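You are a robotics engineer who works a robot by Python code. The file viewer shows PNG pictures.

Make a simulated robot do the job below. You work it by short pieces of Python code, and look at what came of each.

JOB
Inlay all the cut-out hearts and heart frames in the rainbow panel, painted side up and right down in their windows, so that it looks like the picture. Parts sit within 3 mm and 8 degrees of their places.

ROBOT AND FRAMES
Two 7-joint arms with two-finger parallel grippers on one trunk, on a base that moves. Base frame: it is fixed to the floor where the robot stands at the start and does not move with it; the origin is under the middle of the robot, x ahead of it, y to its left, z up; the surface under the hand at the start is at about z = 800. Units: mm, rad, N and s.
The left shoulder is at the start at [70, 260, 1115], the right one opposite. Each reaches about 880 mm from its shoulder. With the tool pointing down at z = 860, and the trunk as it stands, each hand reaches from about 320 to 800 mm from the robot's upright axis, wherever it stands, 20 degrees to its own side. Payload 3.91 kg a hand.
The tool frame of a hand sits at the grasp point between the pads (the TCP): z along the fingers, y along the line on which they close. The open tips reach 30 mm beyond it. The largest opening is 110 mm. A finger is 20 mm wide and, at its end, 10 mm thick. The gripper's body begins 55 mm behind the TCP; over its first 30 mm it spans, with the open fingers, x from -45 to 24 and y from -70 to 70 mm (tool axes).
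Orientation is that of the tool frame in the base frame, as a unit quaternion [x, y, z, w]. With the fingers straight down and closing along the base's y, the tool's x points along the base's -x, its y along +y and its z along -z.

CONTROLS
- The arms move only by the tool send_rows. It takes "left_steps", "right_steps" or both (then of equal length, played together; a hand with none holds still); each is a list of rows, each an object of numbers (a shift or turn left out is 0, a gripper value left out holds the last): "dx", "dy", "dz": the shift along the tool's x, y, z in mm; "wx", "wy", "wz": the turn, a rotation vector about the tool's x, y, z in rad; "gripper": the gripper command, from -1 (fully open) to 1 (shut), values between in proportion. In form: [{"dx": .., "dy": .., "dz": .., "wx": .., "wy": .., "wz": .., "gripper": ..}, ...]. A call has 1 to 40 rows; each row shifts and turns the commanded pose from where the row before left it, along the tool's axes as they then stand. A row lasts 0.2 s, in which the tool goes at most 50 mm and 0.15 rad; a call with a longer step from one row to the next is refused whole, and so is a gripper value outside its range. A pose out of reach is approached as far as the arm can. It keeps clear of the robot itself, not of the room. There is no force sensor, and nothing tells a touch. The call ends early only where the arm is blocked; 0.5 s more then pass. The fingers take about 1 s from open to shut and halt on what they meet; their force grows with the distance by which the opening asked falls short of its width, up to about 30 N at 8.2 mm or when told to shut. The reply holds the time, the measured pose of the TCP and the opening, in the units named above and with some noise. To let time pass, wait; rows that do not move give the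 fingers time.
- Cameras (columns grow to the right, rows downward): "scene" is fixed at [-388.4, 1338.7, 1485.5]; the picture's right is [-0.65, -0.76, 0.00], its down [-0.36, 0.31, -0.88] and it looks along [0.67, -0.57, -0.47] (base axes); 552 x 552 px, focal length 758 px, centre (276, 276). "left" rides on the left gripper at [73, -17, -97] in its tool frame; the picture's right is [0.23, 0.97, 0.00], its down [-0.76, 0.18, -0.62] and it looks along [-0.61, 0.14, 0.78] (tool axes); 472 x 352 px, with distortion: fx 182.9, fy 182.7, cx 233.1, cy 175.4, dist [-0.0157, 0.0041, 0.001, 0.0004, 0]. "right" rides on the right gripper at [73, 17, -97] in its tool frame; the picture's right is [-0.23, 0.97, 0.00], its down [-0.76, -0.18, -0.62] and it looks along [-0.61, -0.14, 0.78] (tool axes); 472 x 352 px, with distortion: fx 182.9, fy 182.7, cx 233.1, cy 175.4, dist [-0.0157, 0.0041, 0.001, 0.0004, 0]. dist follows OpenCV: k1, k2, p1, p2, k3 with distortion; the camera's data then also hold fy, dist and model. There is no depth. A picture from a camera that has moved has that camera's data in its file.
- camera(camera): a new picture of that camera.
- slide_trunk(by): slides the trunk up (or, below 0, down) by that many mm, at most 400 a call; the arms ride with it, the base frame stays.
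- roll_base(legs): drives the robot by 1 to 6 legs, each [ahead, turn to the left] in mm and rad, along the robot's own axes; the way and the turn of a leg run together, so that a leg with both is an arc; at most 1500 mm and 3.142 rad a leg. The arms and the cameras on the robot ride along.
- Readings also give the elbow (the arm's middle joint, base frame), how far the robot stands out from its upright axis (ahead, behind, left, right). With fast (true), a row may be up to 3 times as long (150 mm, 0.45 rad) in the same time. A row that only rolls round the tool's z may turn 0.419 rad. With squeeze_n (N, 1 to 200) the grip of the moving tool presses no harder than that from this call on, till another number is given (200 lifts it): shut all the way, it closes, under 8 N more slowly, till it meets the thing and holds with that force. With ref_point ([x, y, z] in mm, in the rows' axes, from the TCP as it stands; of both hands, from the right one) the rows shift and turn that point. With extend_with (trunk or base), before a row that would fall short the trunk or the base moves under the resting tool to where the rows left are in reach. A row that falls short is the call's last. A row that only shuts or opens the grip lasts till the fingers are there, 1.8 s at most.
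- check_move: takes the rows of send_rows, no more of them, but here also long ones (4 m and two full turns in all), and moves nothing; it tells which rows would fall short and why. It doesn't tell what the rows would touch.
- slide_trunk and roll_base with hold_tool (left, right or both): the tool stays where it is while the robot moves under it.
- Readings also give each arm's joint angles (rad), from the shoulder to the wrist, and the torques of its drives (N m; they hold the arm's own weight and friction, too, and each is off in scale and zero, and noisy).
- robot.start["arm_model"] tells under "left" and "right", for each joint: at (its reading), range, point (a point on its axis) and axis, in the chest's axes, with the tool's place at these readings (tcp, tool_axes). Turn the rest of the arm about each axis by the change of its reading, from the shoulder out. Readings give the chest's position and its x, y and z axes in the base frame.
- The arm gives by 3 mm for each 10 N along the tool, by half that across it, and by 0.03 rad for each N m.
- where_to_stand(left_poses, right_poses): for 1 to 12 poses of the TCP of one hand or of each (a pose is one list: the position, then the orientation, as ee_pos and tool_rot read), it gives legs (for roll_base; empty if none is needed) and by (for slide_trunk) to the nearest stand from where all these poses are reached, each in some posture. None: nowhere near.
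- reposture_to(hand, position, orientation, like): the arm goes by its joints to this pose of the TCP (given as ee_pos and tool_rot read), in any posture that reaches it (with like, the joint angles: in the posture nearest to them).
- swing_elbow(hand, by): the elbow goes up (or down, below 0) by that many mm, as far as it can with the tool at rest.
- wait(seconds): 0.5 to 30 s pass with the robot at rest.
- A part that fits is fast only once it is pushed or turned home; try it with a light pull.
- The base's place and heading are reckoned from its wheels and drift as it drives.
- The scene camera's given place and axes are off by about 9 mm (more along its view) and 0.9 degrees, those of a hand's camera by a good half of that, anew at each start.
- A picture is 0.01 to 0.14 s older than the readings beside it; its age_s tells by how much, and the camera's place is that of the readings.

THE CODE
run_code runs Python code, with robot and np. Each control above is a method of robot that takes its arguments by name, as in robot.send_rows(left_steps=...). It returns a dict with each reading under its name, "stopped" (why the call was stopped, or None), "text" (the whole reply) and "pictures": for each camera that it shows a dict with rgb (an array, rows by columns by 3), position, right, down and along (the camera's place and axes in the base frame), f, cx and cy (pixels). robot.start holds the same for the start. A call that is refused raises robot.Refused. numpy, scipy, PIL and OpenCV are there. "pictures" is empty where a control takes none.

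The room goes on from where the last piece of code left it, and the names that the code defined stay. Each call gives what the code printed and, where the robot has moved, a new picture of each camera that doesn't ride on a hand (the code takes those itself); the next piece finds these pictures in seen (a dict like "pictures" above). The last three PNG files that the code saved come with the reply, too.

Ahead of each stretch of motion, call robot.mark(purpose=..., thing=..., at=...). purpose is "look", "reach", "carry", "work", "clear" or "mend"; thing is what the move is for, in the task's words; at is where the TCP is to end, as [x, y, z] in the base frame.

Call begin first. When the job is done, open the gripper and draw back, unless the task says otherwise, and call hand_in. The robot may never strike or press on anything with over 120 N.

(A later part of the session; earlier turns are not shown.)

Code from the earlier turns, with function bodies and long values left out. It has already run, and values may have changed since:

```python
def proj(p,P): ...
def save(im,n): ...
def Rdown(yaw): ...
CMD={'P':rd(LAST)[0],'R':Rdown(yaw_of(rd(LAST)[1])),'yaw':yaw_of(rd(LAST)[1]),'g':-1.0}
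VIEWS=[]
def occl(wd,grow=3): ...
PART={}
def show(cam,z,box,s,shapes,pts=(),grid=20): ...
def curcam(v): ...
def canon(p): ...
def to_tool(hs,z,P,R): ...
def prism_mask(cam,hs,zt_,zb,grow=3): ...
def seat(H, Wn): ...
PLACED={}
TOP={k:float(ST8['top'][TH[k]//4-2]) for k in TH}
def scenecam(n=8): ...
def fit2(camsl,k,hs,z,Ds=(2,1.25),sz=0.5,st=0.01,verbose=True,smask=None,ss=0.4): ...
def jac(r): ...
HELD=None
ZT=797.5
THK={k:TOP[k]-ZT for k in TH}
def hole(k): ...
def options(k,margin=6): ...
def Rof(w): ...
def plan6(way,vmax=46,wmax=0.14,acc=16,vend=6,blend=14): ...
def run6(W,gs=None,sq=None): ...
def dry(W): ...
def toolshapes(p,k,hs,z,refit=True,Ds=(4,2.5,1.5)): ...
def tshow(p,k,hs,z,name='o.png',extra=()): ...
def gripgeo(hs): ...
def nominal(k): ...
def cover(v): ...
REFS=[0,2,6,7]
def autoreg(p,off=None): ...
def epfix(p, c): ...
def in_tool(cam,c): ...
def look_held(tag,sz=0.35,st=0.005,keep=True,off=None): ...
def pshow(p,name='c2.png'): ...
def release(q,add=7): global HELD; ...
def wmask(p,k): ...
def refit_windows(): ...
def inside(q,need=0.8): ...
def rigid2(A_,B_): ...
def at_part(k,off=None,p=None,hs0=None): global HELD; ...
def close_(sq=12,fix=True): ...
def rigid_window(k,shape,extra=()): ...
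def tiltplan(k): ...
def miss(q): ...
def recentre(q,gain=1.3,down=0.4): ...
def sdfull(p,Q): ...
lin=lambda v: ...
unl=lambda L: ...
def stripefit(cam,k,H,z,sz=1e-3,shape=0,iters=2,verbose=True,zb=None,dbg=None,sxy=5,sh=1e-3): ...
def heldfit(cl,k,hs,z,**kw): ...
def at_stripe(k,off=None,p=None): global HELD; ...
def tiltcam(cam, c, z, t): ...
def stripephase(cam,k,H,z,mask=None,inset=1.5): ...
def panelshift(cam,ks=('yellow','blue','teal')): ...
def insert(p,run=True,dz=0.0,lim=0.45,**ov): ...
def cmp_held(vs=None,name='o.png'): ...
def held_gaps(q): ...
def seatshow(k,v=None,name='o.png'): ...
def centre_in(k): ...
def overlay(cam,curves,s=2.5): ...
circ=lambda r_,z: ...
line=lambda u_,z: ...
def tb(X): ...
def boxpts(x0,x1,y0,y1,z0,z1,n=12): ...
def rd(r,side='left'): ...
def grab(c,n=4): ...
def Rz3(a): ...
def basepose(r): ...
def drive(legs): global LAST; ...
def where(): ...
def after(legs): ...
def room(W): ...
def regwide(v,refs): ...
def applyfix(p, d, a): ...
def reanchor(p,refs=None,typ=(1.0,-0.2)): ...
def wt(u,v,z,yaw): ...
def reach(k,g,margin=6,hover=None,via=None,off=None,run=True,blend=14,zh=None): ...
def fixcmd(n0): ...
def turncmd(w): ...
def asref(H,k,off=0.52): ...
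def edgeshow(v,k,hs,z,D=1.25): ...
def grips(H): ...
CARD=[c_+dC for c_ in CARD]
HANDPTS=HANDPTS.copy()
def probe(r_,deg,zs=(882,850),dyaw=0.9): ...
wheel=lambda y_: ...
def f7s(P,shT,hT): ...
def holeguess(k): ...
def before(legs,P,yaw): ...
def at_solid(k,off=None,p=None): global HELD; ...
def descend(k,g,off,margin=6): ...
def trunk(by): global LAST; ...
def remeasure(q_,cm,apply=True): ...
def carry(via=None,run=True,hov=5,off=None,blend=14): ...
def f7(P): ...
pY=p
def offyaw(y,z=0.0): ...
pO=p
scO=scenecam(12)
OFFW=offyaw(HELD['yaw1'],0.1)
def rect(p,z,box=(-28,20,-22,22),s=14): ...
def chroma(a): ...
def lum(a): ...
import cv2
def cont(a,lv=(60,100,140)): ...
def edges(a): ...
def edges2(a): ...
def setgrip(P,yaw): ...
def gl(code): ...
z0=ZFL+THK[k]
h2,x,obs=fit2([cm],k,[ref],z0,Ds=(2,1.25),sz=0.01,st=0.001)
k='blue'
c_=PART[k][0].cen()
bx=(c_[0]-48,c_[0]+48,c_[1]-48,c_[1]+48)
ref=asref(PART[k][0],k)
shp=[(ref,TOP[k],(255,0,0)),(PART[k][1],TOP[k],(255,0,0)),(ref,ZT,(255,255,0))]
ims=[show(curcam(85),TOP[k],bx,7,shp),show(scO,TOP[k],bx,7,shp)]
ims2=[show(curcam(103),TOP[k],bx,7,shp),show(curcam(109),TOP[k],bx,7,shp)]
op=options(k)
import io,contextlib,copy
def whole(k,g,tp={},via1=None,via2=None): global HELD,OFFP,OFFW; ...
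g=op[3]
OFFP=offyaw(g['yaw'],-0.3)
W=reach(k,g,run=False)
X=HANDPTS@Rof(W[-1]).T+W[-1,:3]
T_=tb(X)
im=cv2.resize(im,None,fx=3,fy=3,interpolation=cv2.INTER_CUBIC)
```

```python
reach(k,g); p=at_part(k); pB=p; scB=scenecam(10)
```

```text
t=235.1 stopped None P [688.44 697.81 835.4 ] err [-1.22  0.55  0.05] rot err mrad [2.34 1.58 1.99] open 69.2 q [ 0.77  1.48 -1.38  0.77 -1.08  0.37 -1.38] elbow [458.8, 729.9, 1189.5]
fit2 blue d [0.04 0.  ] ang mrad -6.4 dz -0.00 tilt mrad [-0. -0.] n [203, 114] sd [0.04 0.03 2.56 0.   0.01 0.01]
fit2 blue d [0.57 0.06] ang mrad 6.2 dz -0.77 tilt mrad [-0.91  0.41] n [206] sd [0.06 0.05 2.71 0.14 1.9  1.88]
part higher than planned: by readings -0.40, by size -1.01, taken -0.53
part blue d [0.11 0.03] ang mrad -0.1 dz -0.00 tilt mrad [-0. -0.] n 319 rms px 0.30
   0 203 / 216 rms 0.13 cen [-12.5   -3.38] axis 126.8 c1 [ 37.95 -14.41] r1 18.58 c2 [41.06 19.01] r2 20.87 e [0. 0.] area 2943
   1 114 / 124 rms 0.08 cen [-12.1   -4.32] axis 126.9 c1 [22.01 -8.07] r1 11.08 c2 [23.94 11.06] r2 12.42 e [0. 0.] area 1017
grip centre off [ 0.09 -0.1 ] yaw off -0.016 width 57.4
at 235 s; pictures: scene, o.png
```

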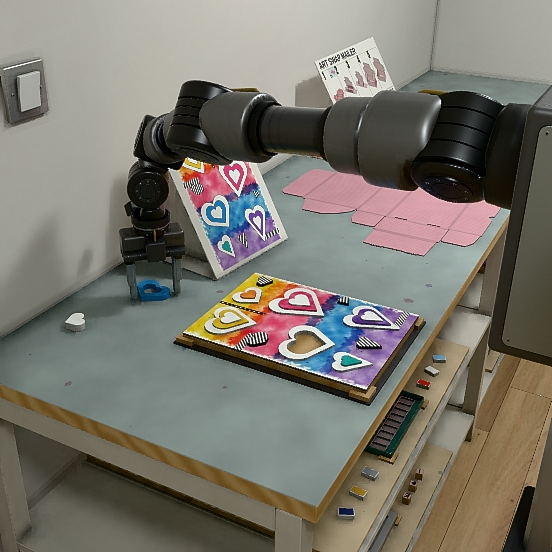

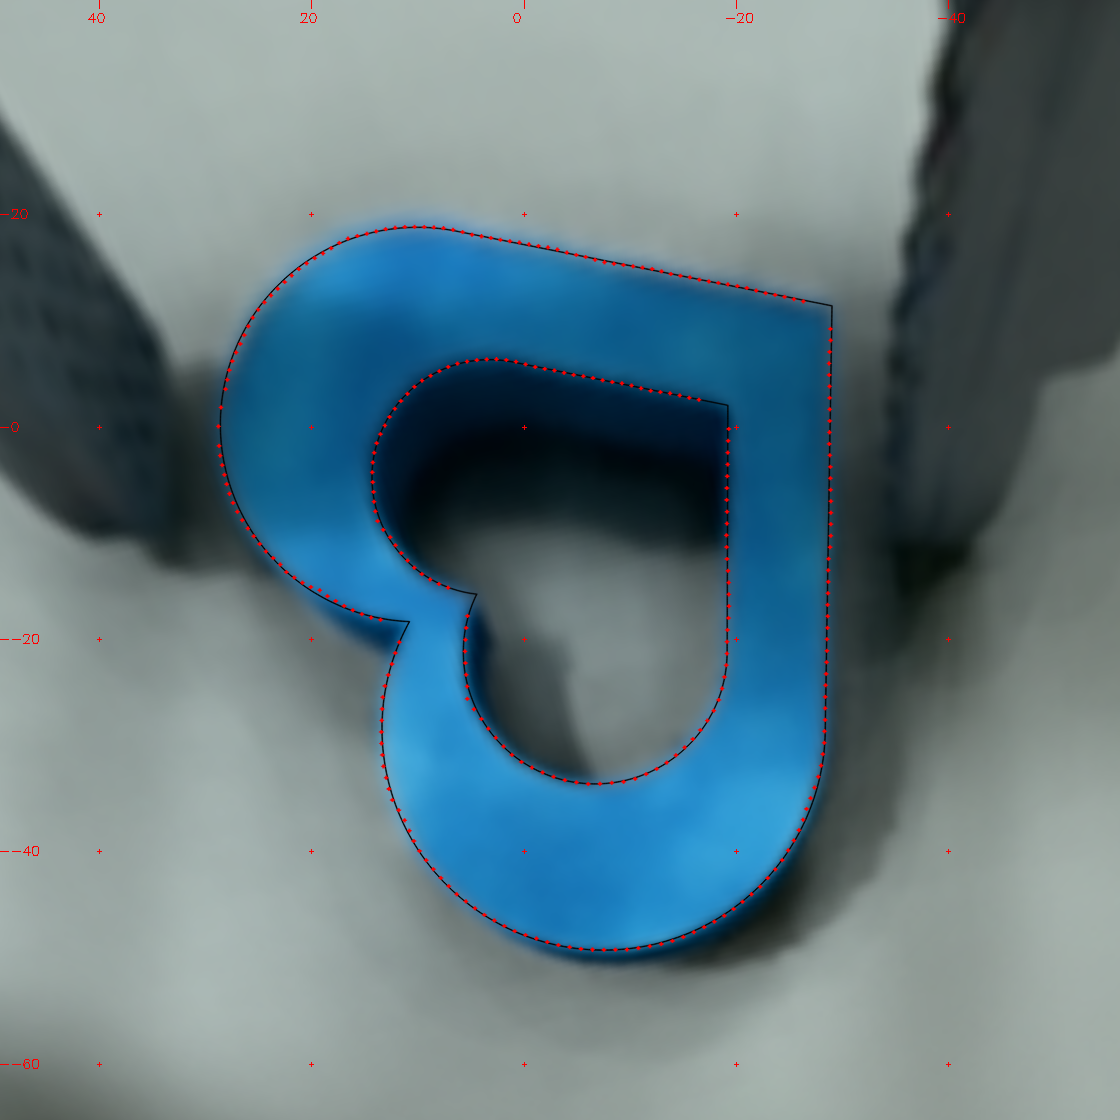

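```python
p=close_(fix=False); pg=p; HELD['yaw1']=g['yaw']+g['a']; OFFW=offyaw(HELD['yaw1'],0.1); print(OFFW,HELD['yaw1'])
tshow(p,k,HELD['hs'],HELD['z']); W=carry(run=False); print(np.round(W,2))
```

```text
t=236.8 stopped None P [688.04 697.31 835.4 ] err [-1.62  0.05  0.05] rot err mrad [0.38 1.96 1.99] open 56.0 q [ 0.77  1.48 -1.38  0.78 -1.08  0.37 -1.38] elbow [458.8, 729.9, 1189.5]
fit2 blue d [-0.11  0.16] ang mrad 0.0 dz -0.08 tilt mrad [-0.72 -0.5 ] n [154, 114] sd [0.06 0.04 2.74 0.14 2.56 2.68]
grip centre off [-0.02  0.66] yaw off 0.000 width 57.4
fingertips above underside 5.20
[0.79 1.35 0.1 ] -1.5471129006750746
play 0.59 rms 0.16 {'al': np.float64(0.10611734846531272), 'd1': 2.4, 'd2': np.float64(4.404231905821743), 's0': 1.3, 'sc': np.float64(-0.7675172088320418), 'b': array([-0.76, -0.65])}
20 every row is in reach
room: card 47 wall 44
[[689.66 697.26 844.4   -3.52   0.     0.  ]
 [689.66 697.26 868.53  -3.52   0.     0.  ]
 [676.36 692.94 890.3   -3.44   0.    -0.  ]
 [655.03 686.02 890.38  -3.31   0.01  -0.01]
 [633.69 679.1  890.25  -3.18   0.01  -0.01]
 [612.35 672.18 890.11  -3.05   0.02  -0.02]
 [591.02 665.25 889.98  -2.91   0.02  -0.02]
 [569.68 658.33 889.85  -2.78   0.03  -0.03]
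 [548.35 651.41 889.71  -2.65   0.03  -0.04]
 [527.01 644.49 889.58  -2.52   0.04  -0.04]
 [505.68 637.56 889.44  -2.39   0.04  -0.05]
 [484.34 630.64 889.31  -2.26   0.04  -0.05]
 [463.01 623.72 889.17  -2.12   0.05  -0.06]
 [441.67 616.8  889.04  -1.99   0.05  -0.06]
 [420.34 609.87 888.91  -1.86   0.06  -0.07]
 [399.   602.95 888.77  -1.73   0.06  -0.07]
 [382.44 597.58 888.17  -1.63   0.07  -0.08]
 [372.31 594.29 881.61  -1.56   0.07  -0.08]
 [371.65 594.07 870.67  -1.56   0.07  -0.08]
 [371.65 594.07 866.71  -1.56   0.07  -0.08]]
at 237 s; pictures: scene, o.png
```

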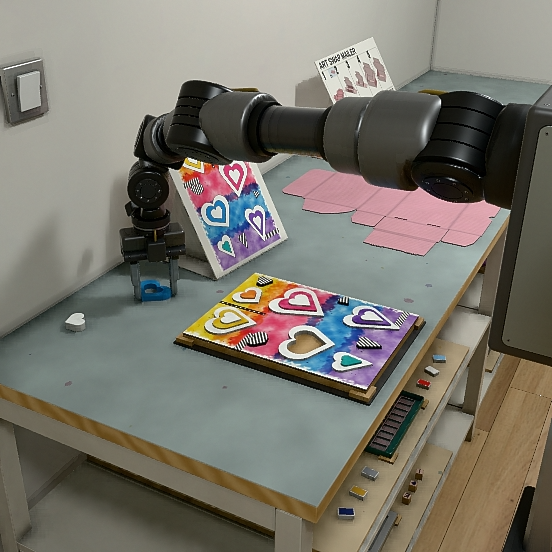

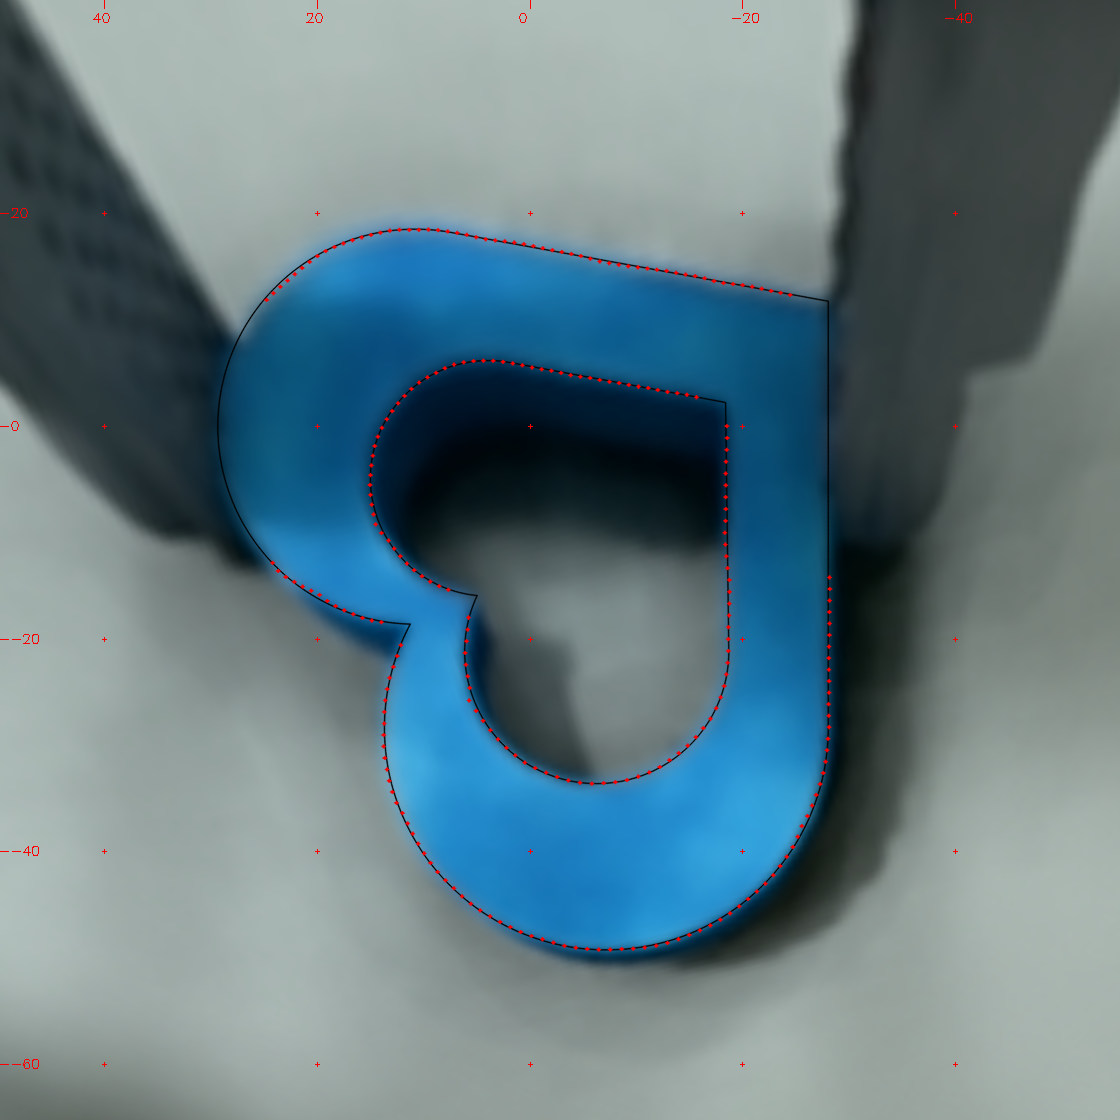

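```python
carry(); p=look_held('hover'); held_gaps(p); cmp_held((pg,p))
cm=curcam(p['id']); cm['mask']=occl(p['open'])|prism_mask(canon(p),HELD['hs'],HELD['z']+0.5,HELD['z']-THK[k]-0.5,3)
d_=PLACED['Wblue']; h2,x,obs=fit2([cm],'Wblue',d_['hs'],d_['z'],Ds=(2,1.25),sz=0.1,st=0.001)
c_=d_['hs'][0].cen(); save(show(cm,d_['z'],(c_[0]-60,c_[0]+60,c_[1]-60,c_[1]+60),9,[(H,d_['z'],(255,0,0)) for H in d_['hs']]),'c2.png')
```

```text
play 0.59 rms 0.16 {'al': np.float64(0.10611734846531272), 'd1': 2.4, 'd2': np.float64(4.404231905821743), 's0': 1.3, 'sc': np.float64(-0.7675172088320418), 'b': array([-0.76, -0.65])}
t=241.2 stopped None P [370.9  594.53 867.7 ] err [-0.74  0.45  0.99] rot err mrad [ 0.59  5.85 -2.49] open 55.9 q [ 0.9   1.62 -1.46  2.41 -1.25 -0.42  1.95] elbow [447.8, 765.7, 1227.1]
reg 112 {'prior': (6, 1.4), 'pair81': (50, 1.02), 'pair34': (62, 0.72), 'pair2': (108, 0.92)} dv [ 1.31  1.1  -0.26  1.13 -0.7  -1.72] sd [0.04 0.04 0.04 0.48 0.34 0.21] true-cmd [0.44 0.84 0.27] [ 1.03  5.62 -4.58]
fit2 blue d [-0.06 -0.07] ang mrad 3.4 dz 0.03 tilt mrad [-6.41 -3.89] n [140, 114, 99, 96] sd [0.06 0.05 3.19 0.11 2.9  3.59]
gap   [0.49 1.13 1.12 0.89 0.44 0.17 0.13 0.67 0.47 0.53 0.62 0.79 0.86 0.67]
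depth [ -5.32  -6.16  -7.    -7.98  -9.46 -10.66 -10.87 -10.43 -11.46 -12.01 -11.12  -9.38  -7.88  -6.55]
offset at the part [0.22 0.95 0.35] yaw -0.0046
by the grip measurement:
gap   [0.48 1.12 1.1  0.88 0.45 0.19 0.14 0.67 0.47 0.52 0.61 0.8  0.88 0.67]
depth [ -5.38  -6.29  -7.21  -8.25  -9.71 -10.83 -10.93 -10.45 -11.41 -11.83 -10.85  -9.12  -7.72  -6.51]
fit2 Wblue d [-0.08  0.14] ang mrad -10.1 dz -0.02 tilt mrad [-0.02 -0.02] n [85] sd [0.1  0.05 4.3  0.1  1.   1.  ]
at 241 s; pictures: scene, o.png, c2.png
```

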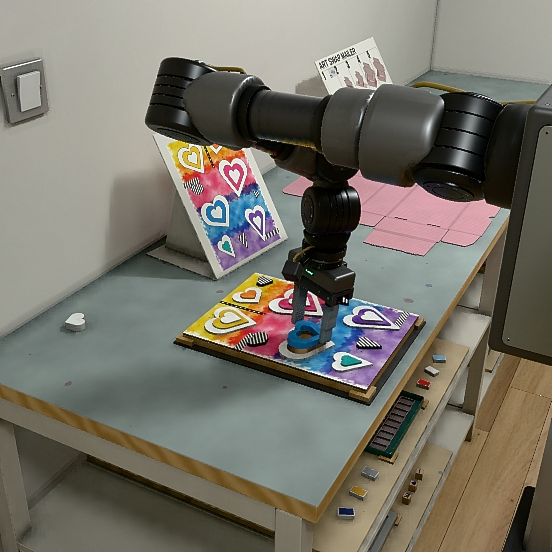

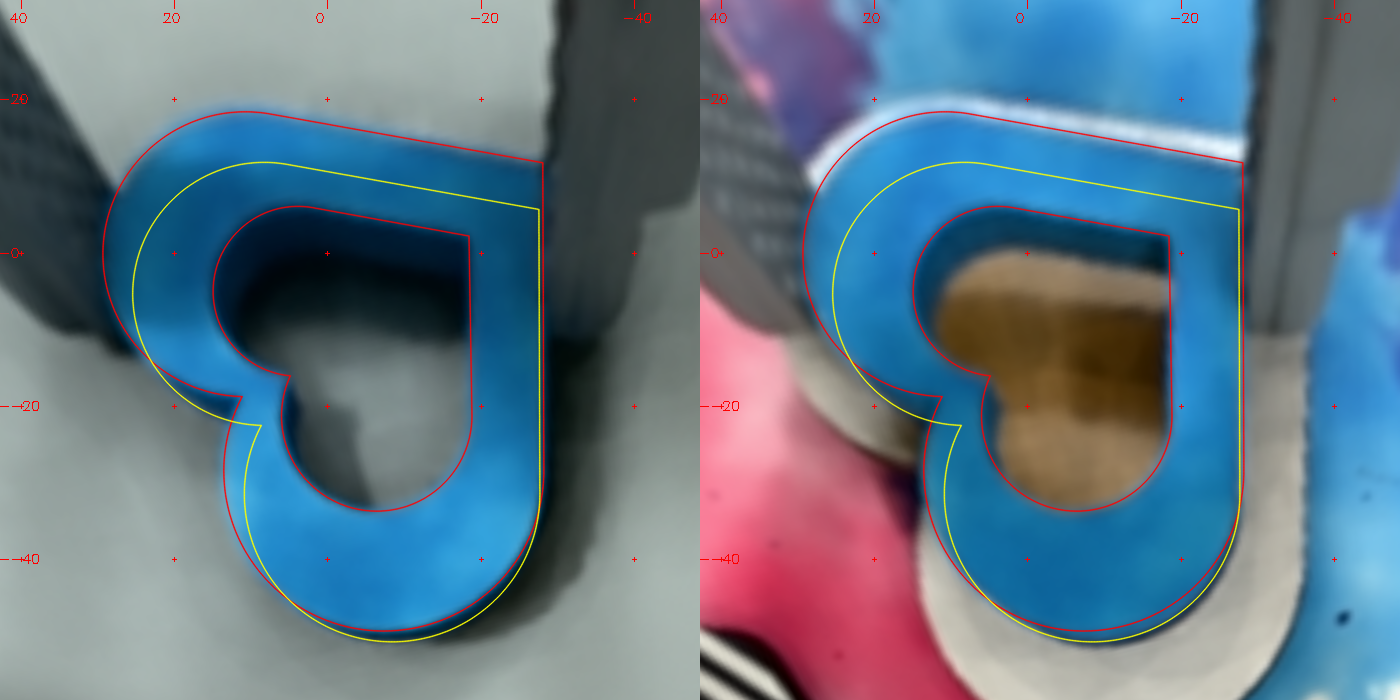

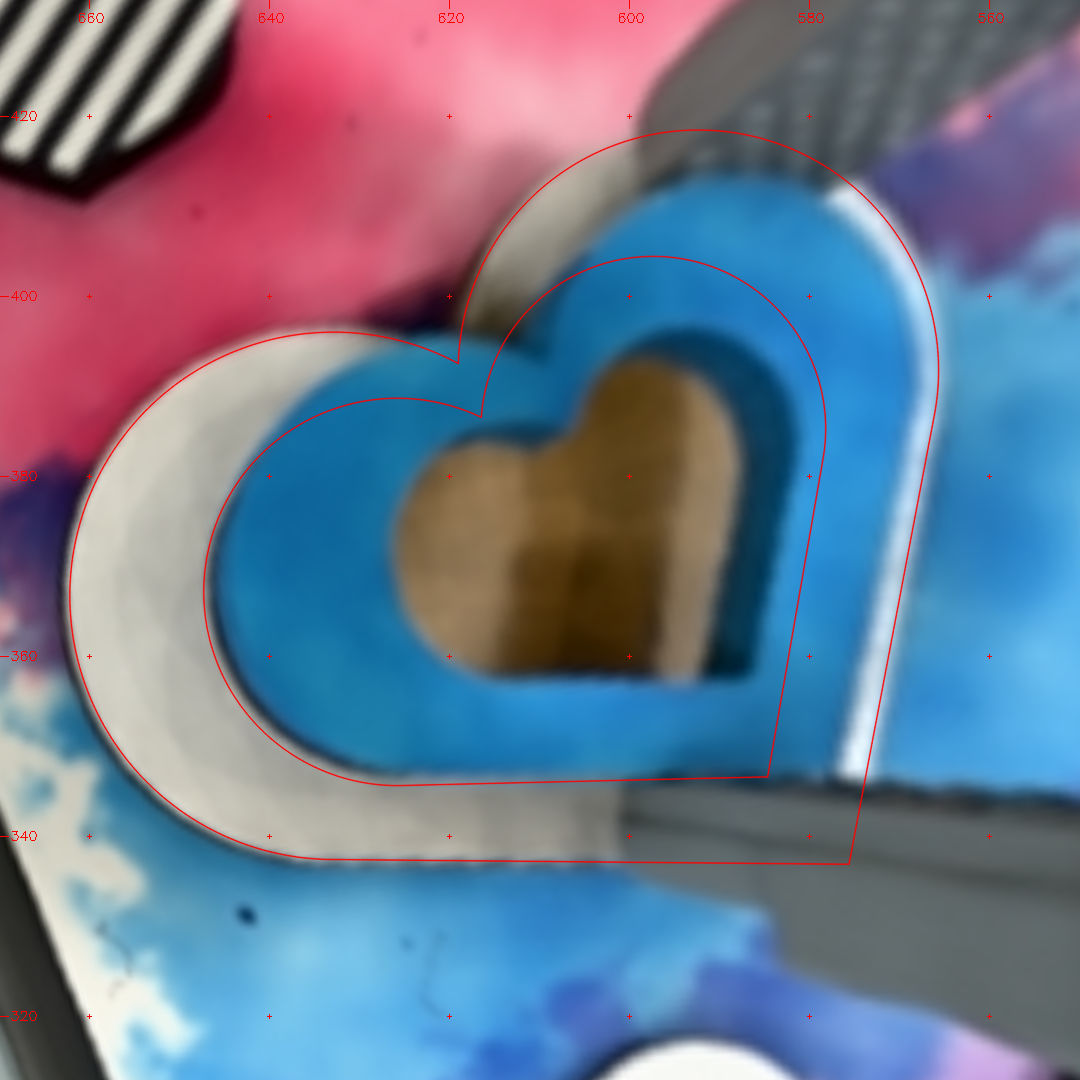

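```python
insert(p,run=False,dz=-0.2); insert(p,dz=-0.2); q=look_held('in',sz=1,st=0.02,keep=False,off=p['off']); held_gaps(q); cmp_held((p,q))
```

```text
fingers over rim [6.51 4.21 2.11 2.11 2.11 2.45 2.77 1.  ]
fingers over rim [6.51 4.21 2.11 2.11 2.11 2.45 2.77 1.  ]
t=243.2 stopped None P [375.4  597.02 855.4 ] err [1.16 0.89 1.05] rot err mrad [ 0.    0.   -3.76] open 55.9 q [ 0.86  1.7  -1.52  2.33 -1.01 -0.37  1.74] elbow [439.3, 784.7, 1243.4]
reg 113 {'prior': (6, 1.54), 'pair81': (50, 0.93), 'pair34': (54, 0.92), 'pair2': (102, 0.94)} dv [ 1.14  0.93 -0.54  0.71 -1.97 -0.15] sd [0.04 0.03 0.03 0.53 0.33 0.22] true-cmd [ 1.52  1.04 -0.37] [ 0.09 -2.89 -2.19]
fit2 blue d [ 0.   -0.12] ang mrad 1.1 dz 0.26 tilt mrad [-8.38 -6.38] n [154, 114, 93, 90] sd [0.05 0.05 3.02 0.11 3.4  4.73]
gap   [ 0.71  0.76  0.81  0.26 -0.47 -0.61 -0.07  0.46 -0.39  0.18  1.07  1.67  1.62  1.4 ]
depth [4.77 4.84 4.91 4.97 4.93 4.82 4.69 4.65 4.56 4.4  4.31 4.35 4.48 4.63]
offset at the part [ 1.62  1.08 -0.42] yaw -0.0022
by the grip measurement:
gap   [ 0.76  0.8   0.83  0.22 -0.57 -0.71 -0.12  0.46 -0.52  0.09  1.08  1.78  1.75  1.51]
depth [4.98 4.94 4.89 4.85 4.82 4.81 4.84 4.86 4.86 4.88 4.93 4.97 4.98 4.98]
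at 243 s; pictures: scene, o.png
```

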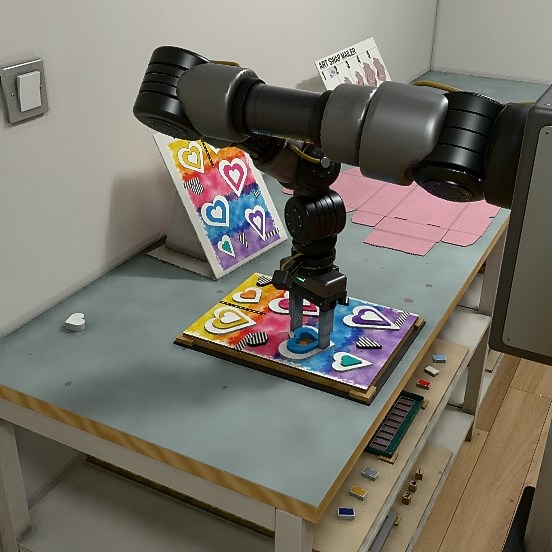

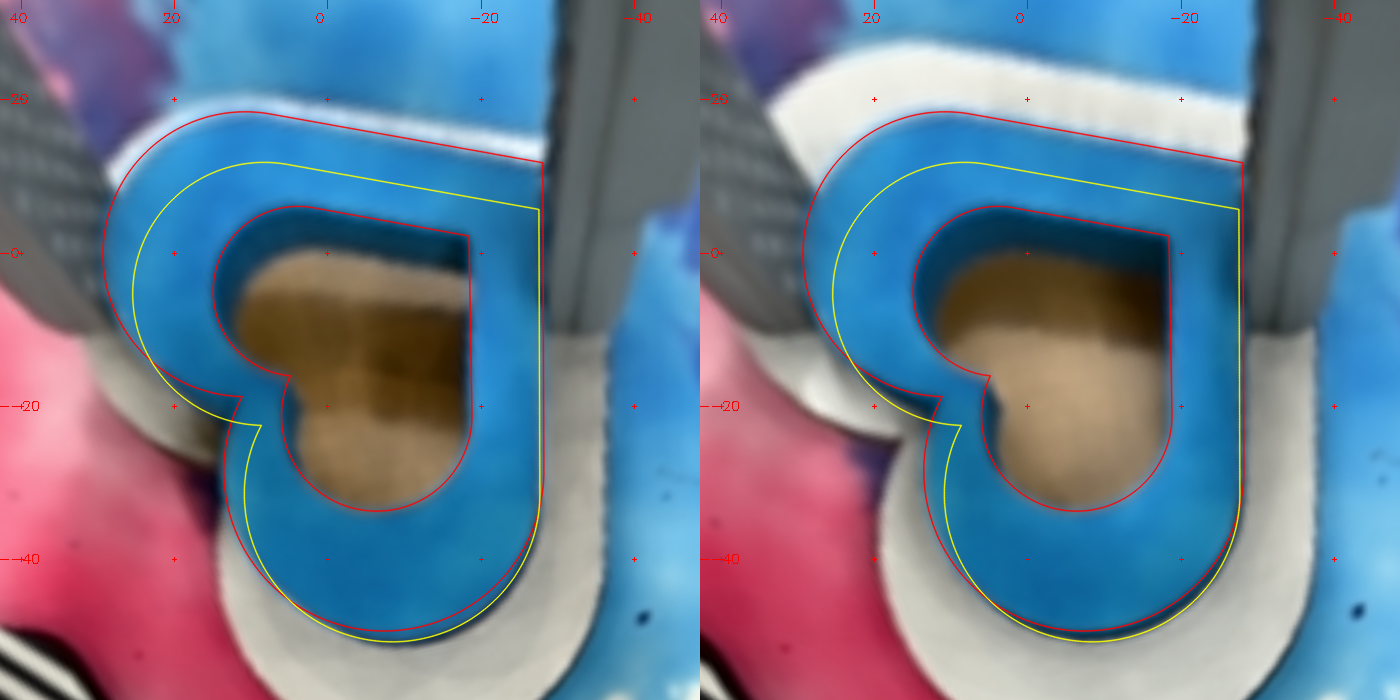

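```python
ok=release(q); print(ok); seatshow(k)
```

```text
t=244.3 stopped None P [375.3  597.02 855.5 ] err [1.06 0.89 1.15] rot err mrad [-1.41 -1.42 -3.76] open 63.2 q [ 0.86  1.7  -1.52  2.33 -1.01 -0.37  1.74] elbow [439.3, 784.7, 1243.4]
reg 114 {'prior': (6, 1.23), 'pair81': (52, 0.96), 'pair34': (52, 0.81), 'pair2': (100, 0.91)} dv [ 1.26  1.04 -0.68  1.02 -0.64 -0.1 ] sd [0.03 0.03 0.03 0.52 0.32 0.22] true-cmd [ 1.53  1.16 -0.44] [-0.7 -2.  -2. ]
fit2 blue d [ 1.07 -0.26] ang mrad 4.8 dz -0.83 tilt mrad [-7.11 -5.46] n [156, 114, 79, 95] sd [0.05 0.06 3.19 0.14 5.27 4.24]
blue top against its seated height: mean -0.83 min -1.08 max -0.52 least gap -0.68
True
at 244 s; pictures: scene, c2.png, o.png
```

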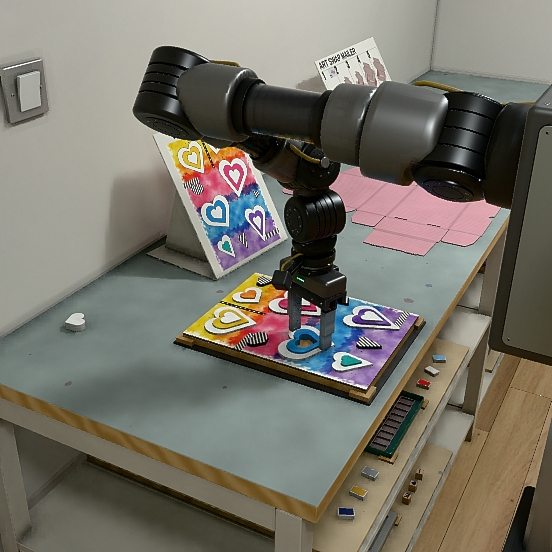

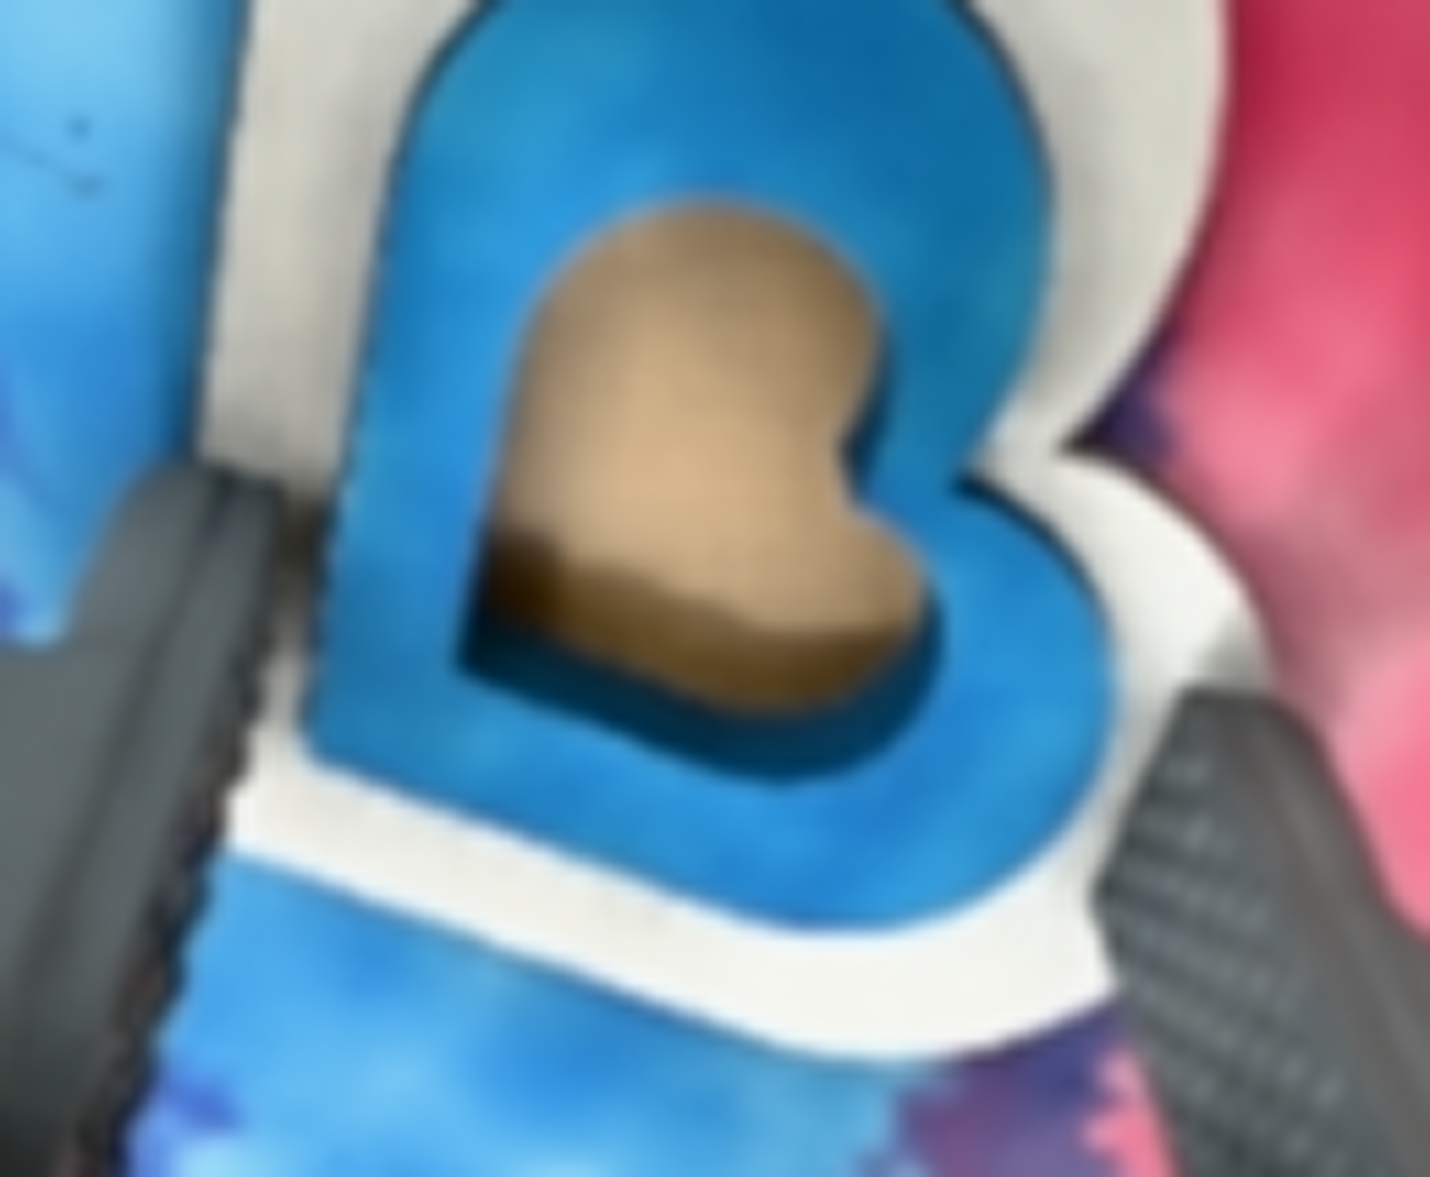

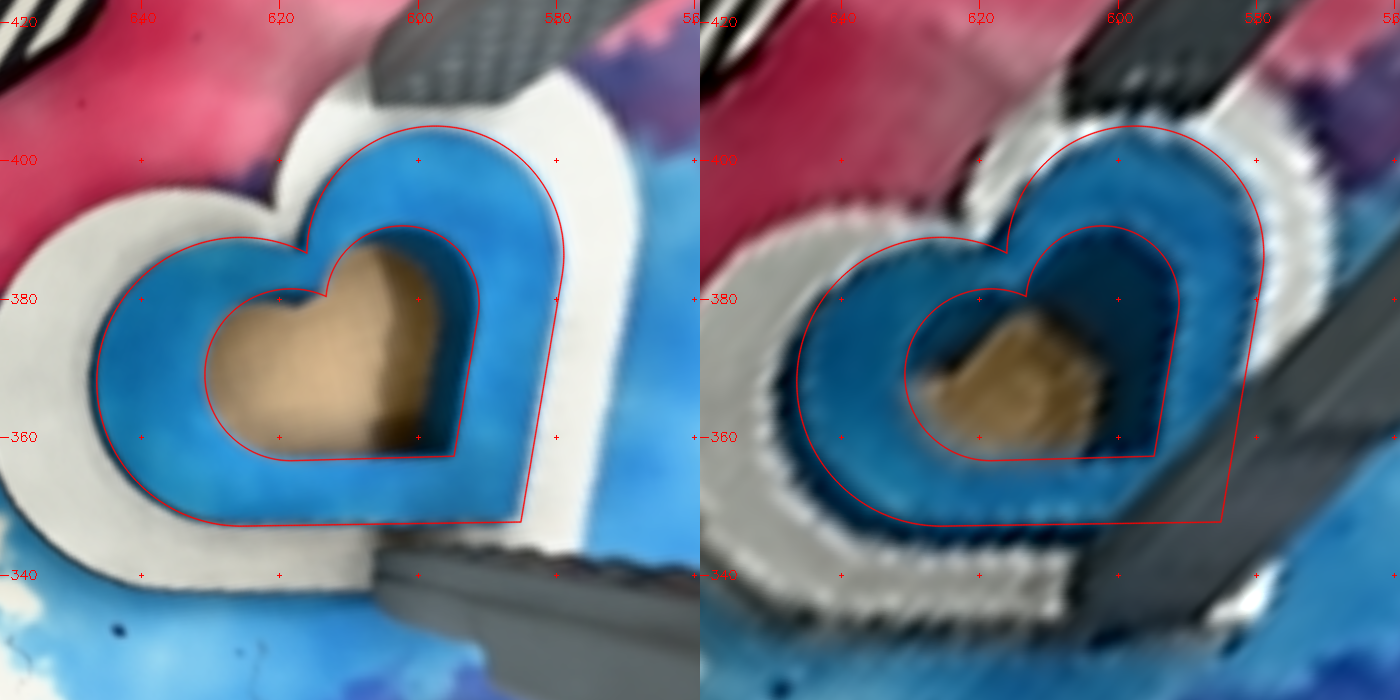

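```python
vid=REFS[-1]; cm=curcam(vid); cm['mask']=occl(VIEWS[vid]['open']); h2=remeasure('blue',cm)
k='H2'; print(seat(PART[k][0],hole(k)[0])[1:],THK[k],TOP[k])
ref=asref(PART[k][0],k); c_=ref.cen(); bx=(c_[0]-35,c_[0]+35,c_[1]-35,c_[1]+35); shp=[(ref,TOP[k],(255,0,0)),(ref,ZT,(255,255,0))]
ims=[show(curcam(pO['id']),TOP[k],bx,9,shp),show(scB,TOP[k],bx,9,shp)]; ims2=[show(curcam(pY['id']),TOP[k],bx,9,shp),show(curcam(pB['id']),TOP[k],bx,9,shp)]
save(np.vstack([np.hstack(ims),np.hstack(ims2)]),'o.png'); op=options(k); print(tb(np.r_[c_,800]))
```

```text
fit2 blue d [0.05 0.05] ang mrad -2.7 dz -0.03 tilt mrad [-0.32  0.19] n [160, 114] sd [0.04 0.05 3.17 0.08 0.99 0.97]
blue opening moved by [0.05 0.05]
(np.float64(2.516602060415447), np.float64(1.1355576154896738), np.float64(0.19039303395542517)) 13.385158036349708 810.8851580363497
H2 0 cam on lobe side yaw -5.82 -> -3.31 q7 -2.9 -> -0.3 w 35.2 foot 7/20 off -3.8 table 99.0  panel 35.3 S_round
H2 1 cam on tip side yaw -2.68 -> -0.16 q7 0.2 -> 2.9 w 35.2 foot 7/20 off -3.8 table 99.0  panel 35.6 S_round
H2 2 cam on tip side yaw -7.22 -> -4.70 q7 -4.3 -> -1.6 w 31.3 foot 7/22 off -6.8 table 99.0  panel 38.9 S_round
H2 3 cam on lobe side yaw -4.08 -> -1.56 q7 -1.2 -> 1.5 w 31.3 foot 7/22 off -6.8 table 99.0  panel 38.7 S_round
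[950.69 553.4 ]
at 244 s; pictures: o.png
```

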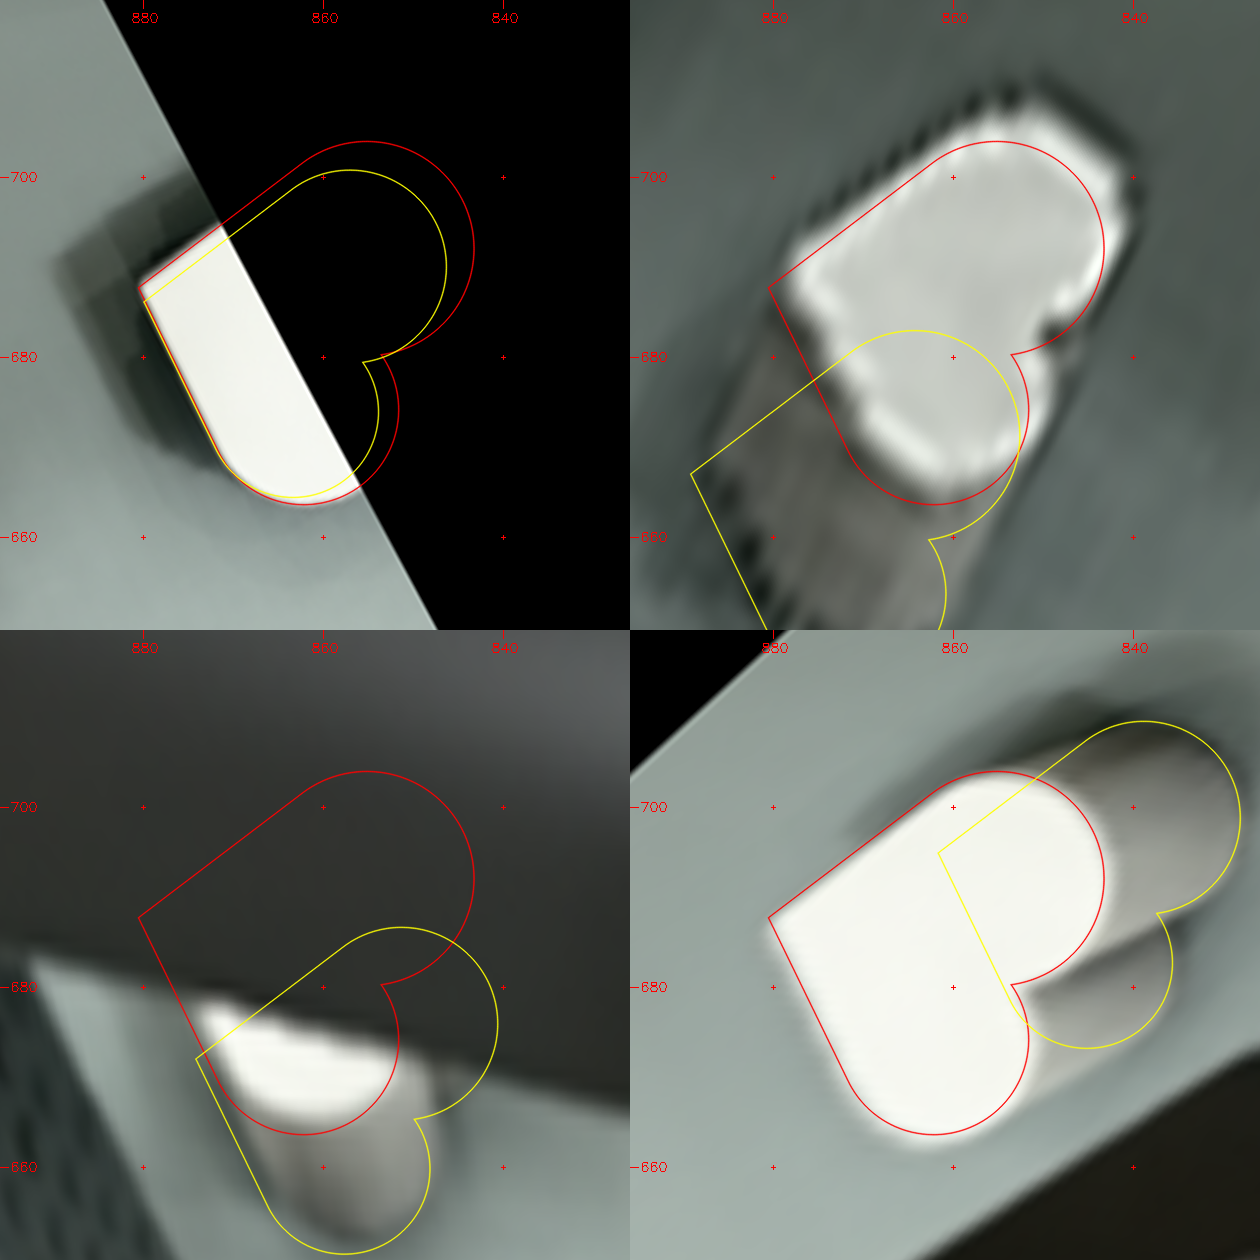

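```python
PART[k]=[ref.moved(np.array([-0.2,-0.2]),0)]; op=options(k)
W1,W2=whole(k,op[3]); print(np.round(W1[:,:4],2))
for w in W1[-8:]:
    X=HANDPTS@Rof(w).T+w[:3]; T_=tb(X); i=T_[:,0].argmax(); print(np.round([T_[i,0],T_[i,1],X[i,2]]),HANDPTS[i])
g2=dict(op[2],yaw=op[2]['yaw']+2*np.pi,a=op[2]['a']-2*np.pi); W1b,W2b=whole(k,g2)
```

```text
H2 0 cam on lobe side yaw -5.83 -> -3.31 q7 -2.9 -> -0.3 w 36.6 foot 7/20 off -4.1 table 99.0  panel 34.8 S_round
H2 1 cam on tip side yaw -2.69 -> -0.17 q7 0.2 -> 2.8 w 36.6 foot 7/20 off -4.1 table 99.0  panel 35.1 S_round
H2 2 cam on tip side yaw -7.20 -> -4.69 q7 -4.3 -> -1.6 w 32.5 foot 6/23 off -7.4 table 99.0  panel 38.6 S_round
H2 3 cam on lobe side yaw -4.06 -> -1.55 q7 -1.2 -> 1.5 w 32.5 foot 6/23 off -7.4 table 99.0  panel 38.4 S_round
reach 23 room: card 162 wall 22
carry 23 room: card 166 wall 22
43 every row is in reach
[370.11 598.2  869.86  -1.54   0.08  -0.1 ]
[[374.24 596.13 863.85  -1.56]
 [378.34 599.8  885.13  -1.6 ]
 [393.49 613.36 887.49  -1.72]
 [410.25 628.36 887.05  -1.86]
 [427.   643.35 886.6   -2.  ]
 [443.76 658.35 886.16  -2.14]
 [460.52 673.34 885.72  -2.27]
 [477.27 688.34 885.27  -2.41]
 [494.03 703.33 884.83  -2.55]
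 [510.78 718.33 884.38  -2.69]
 [527.54 733.32 883.94  -2.83]
 [544.29 748.32 883.5   -2.97]
 [561.05 763.31 883.05  -3.11]
 [577.81 778.31 882.61  -3.24]
 [594.56 793.3  882.17  -3.38]
 [611.32 808.3  881.72  -3.52]
 [628.07 823.29 881.28  -3.66]
 [644.83 838.29 880.83  -3.8 ]
 [661.58 853.28 880.39  -3.94]
 [674.59 864.92 874.49  -4.04]
 [676.36 866.51 852.98  -4.06]
 [676.36 866.51 841.41  -4.06]
 [676.36 866.51 837.25  -4.06]]
[961. 492. 991.] [  98.03  -38.17 -109.54]
[976. 487. 991.] [  98.03  -38.17 -109.54]
[989. 482. 990.] [  98.03  -38.17 -109.54]
[1000.  479.  990.] [  98.03  -38.17 -109.54]
[1013.  557.  979.] [  24.  -66. -105.]
[1015.  557.  958.] [  24.  -66. -105.]
[1015.  557.  946.] [  24.  -66. -105.]
[1015.  557.  942.] [  24.  -66. -105.]
reach 14 room: card 181 wall 21
carry 32 room: card 164 wall 21
43 every row is in reach
[369.54 601.03 869.86  -4.68   0.08  -0.1 ]
at 244 s; pictures: scene
```

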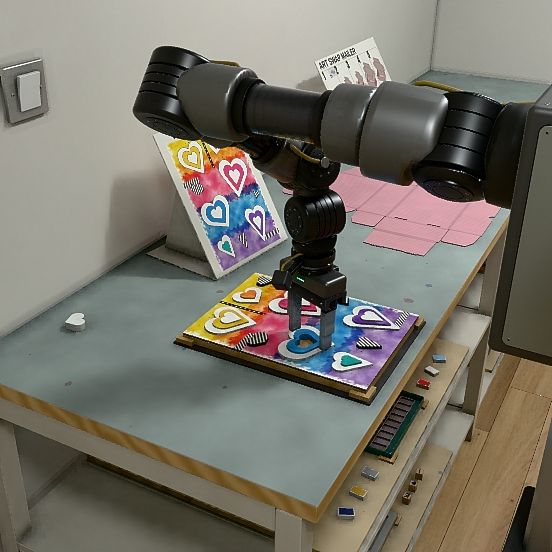

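```python
def ov(sc,P,R,box,s=5):
    X=HANDPTS@R.T+P; im=cv2.resize(np.array(sc['rgb']),None,fx=s,fy=s,interpolation=cv2.INTER_CUBIC)
    for u in proj(sc,X): cv2.circle(im,tuple(int(a) for a in (u+0.5)*s),1,(255,0,0),-1)
    return im[box[1]*s:box[3]*s,box[0]*s:box[2]*s]
cb=curcam(pB['id']); co=curcam(pO['id'])
save(np.hstack([ov(scB,cb['P'],cb['R'],(90,120,220,320)),ov(scO,co['P'],co['R'],(0,170,130,370))]),'o.png')
out=[]
for c in (cb,co):
    im=cv2.resize(np.array(c['rgb']),None,fx=1.5,fy=1.5,interpolation=cv2.INTER_CUBIC)
    for uu,col in ((1037,(255,0,0)),):
        X=np.array([wt(uu,v,ZT,0)[:3] for v in np.arange(250,900,12)]); d=(X-c['position'])@c['along']; X=X[d>15]
        for u in proj(c,X):
            if np.abs(u).max()<2000: cv2.circle(im,tuple(int(a) for a in (u+0.5)*1.5),1,col,-1)
    out.append(im)
save(np.hstack(out),'c2.png')
```

```text
at 244 s; pictures: o.png, c2.png
```

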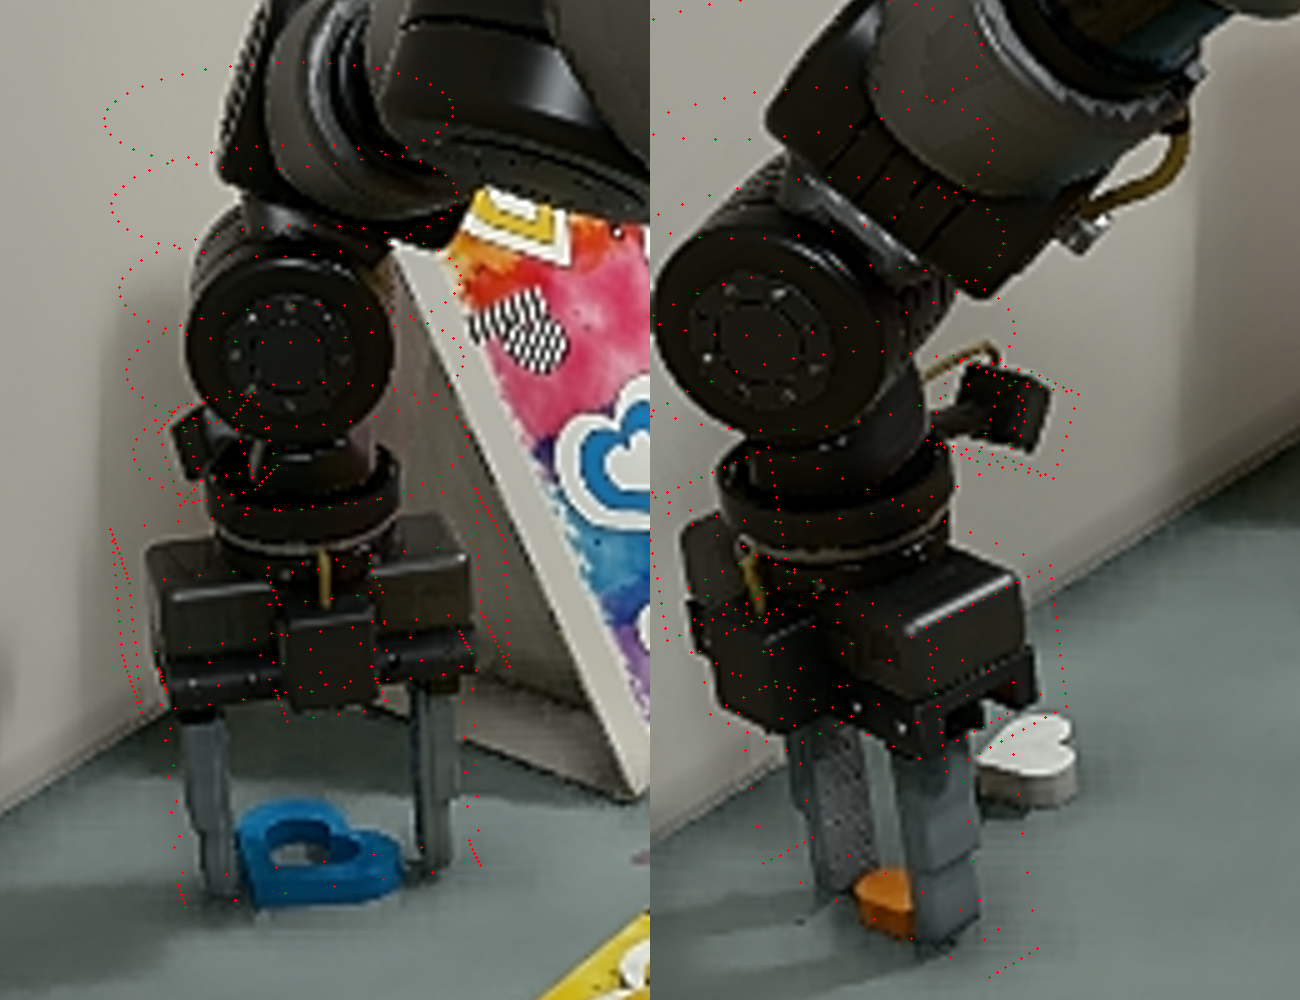

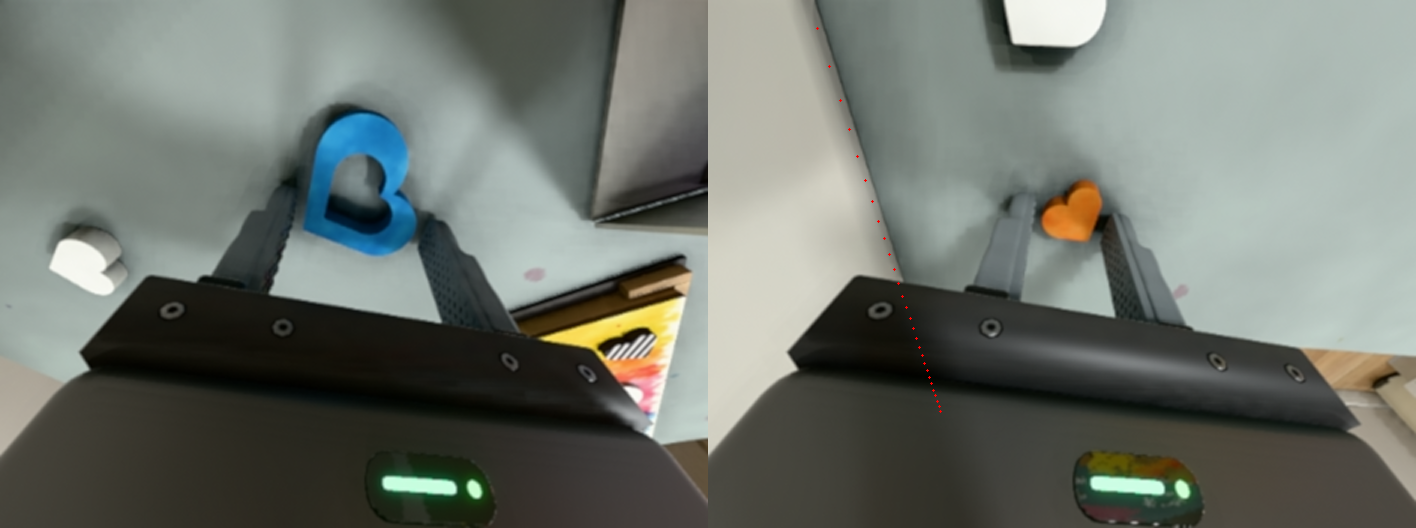

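```python
g=op[3]; OFFP=offyaw(g['yaw'],-0.3); W=reach(k,g,run=False); reach(k,g); p=at_solid(k); pH=p; scH=scenecam(12)
```

```text
23 every row is in reach
room: card 162 wall 22
t=249.3 stopped None P [676.3  866.62 837.  ] err [-0.06  0.11 -0.25] rot err mrad [ 2.68  0.91 -2.7 ] open 44.2 q [ 0.58  1.64 -2.    0.82 -0.23  0.79 -1.49] elbow [441.3, 784.1, 1218.2]
fit2 H2 d [-2.26 -1.65] ang mrad 11.8 dz -0.00 tilt mrad [-0. -0.] n [90] sd [0.07 0.07 7.39 0.   0.01 0.01]
fit2 H2 d [0.65 0.16] ang mrad -1.7 dz -1.65 tilt mrad [-0.01 -0.36] n [95] sd [0.15 0.07 6.23 0.34 1.98 1.99]
part higher than planned: by readings -0.90, by size -2.19, taken -0.84
fit2 H2 d [0.12 0.04] ang mrad -0.3 dz -0.00 tilt mrad [-0. -0.] n [90] sd [0.07 0.07 7.12 0.   0.01 0.01]
part H2 d [0.01 0.01] ang mrad 0.9 dz -0.00 tilt mrad [-0. -0.] n 91 rms px 0.34
   0 94 / 124 rms 0.19 cen [-9.66 -3.7 ] axis 128.4 c1 [21.25 -7.86] r1 10.47 c2 [23.49 10.75] r2 11.72 e [0. 0.] area 930
free shape against the opening (np.float64(0.7308125134275271), np.float64(0.13452999486583125))
grip centre off [-2.17 -1.53] yaw off 0.012 width 32.5
at 249 s; pictures: scene, o.png
```

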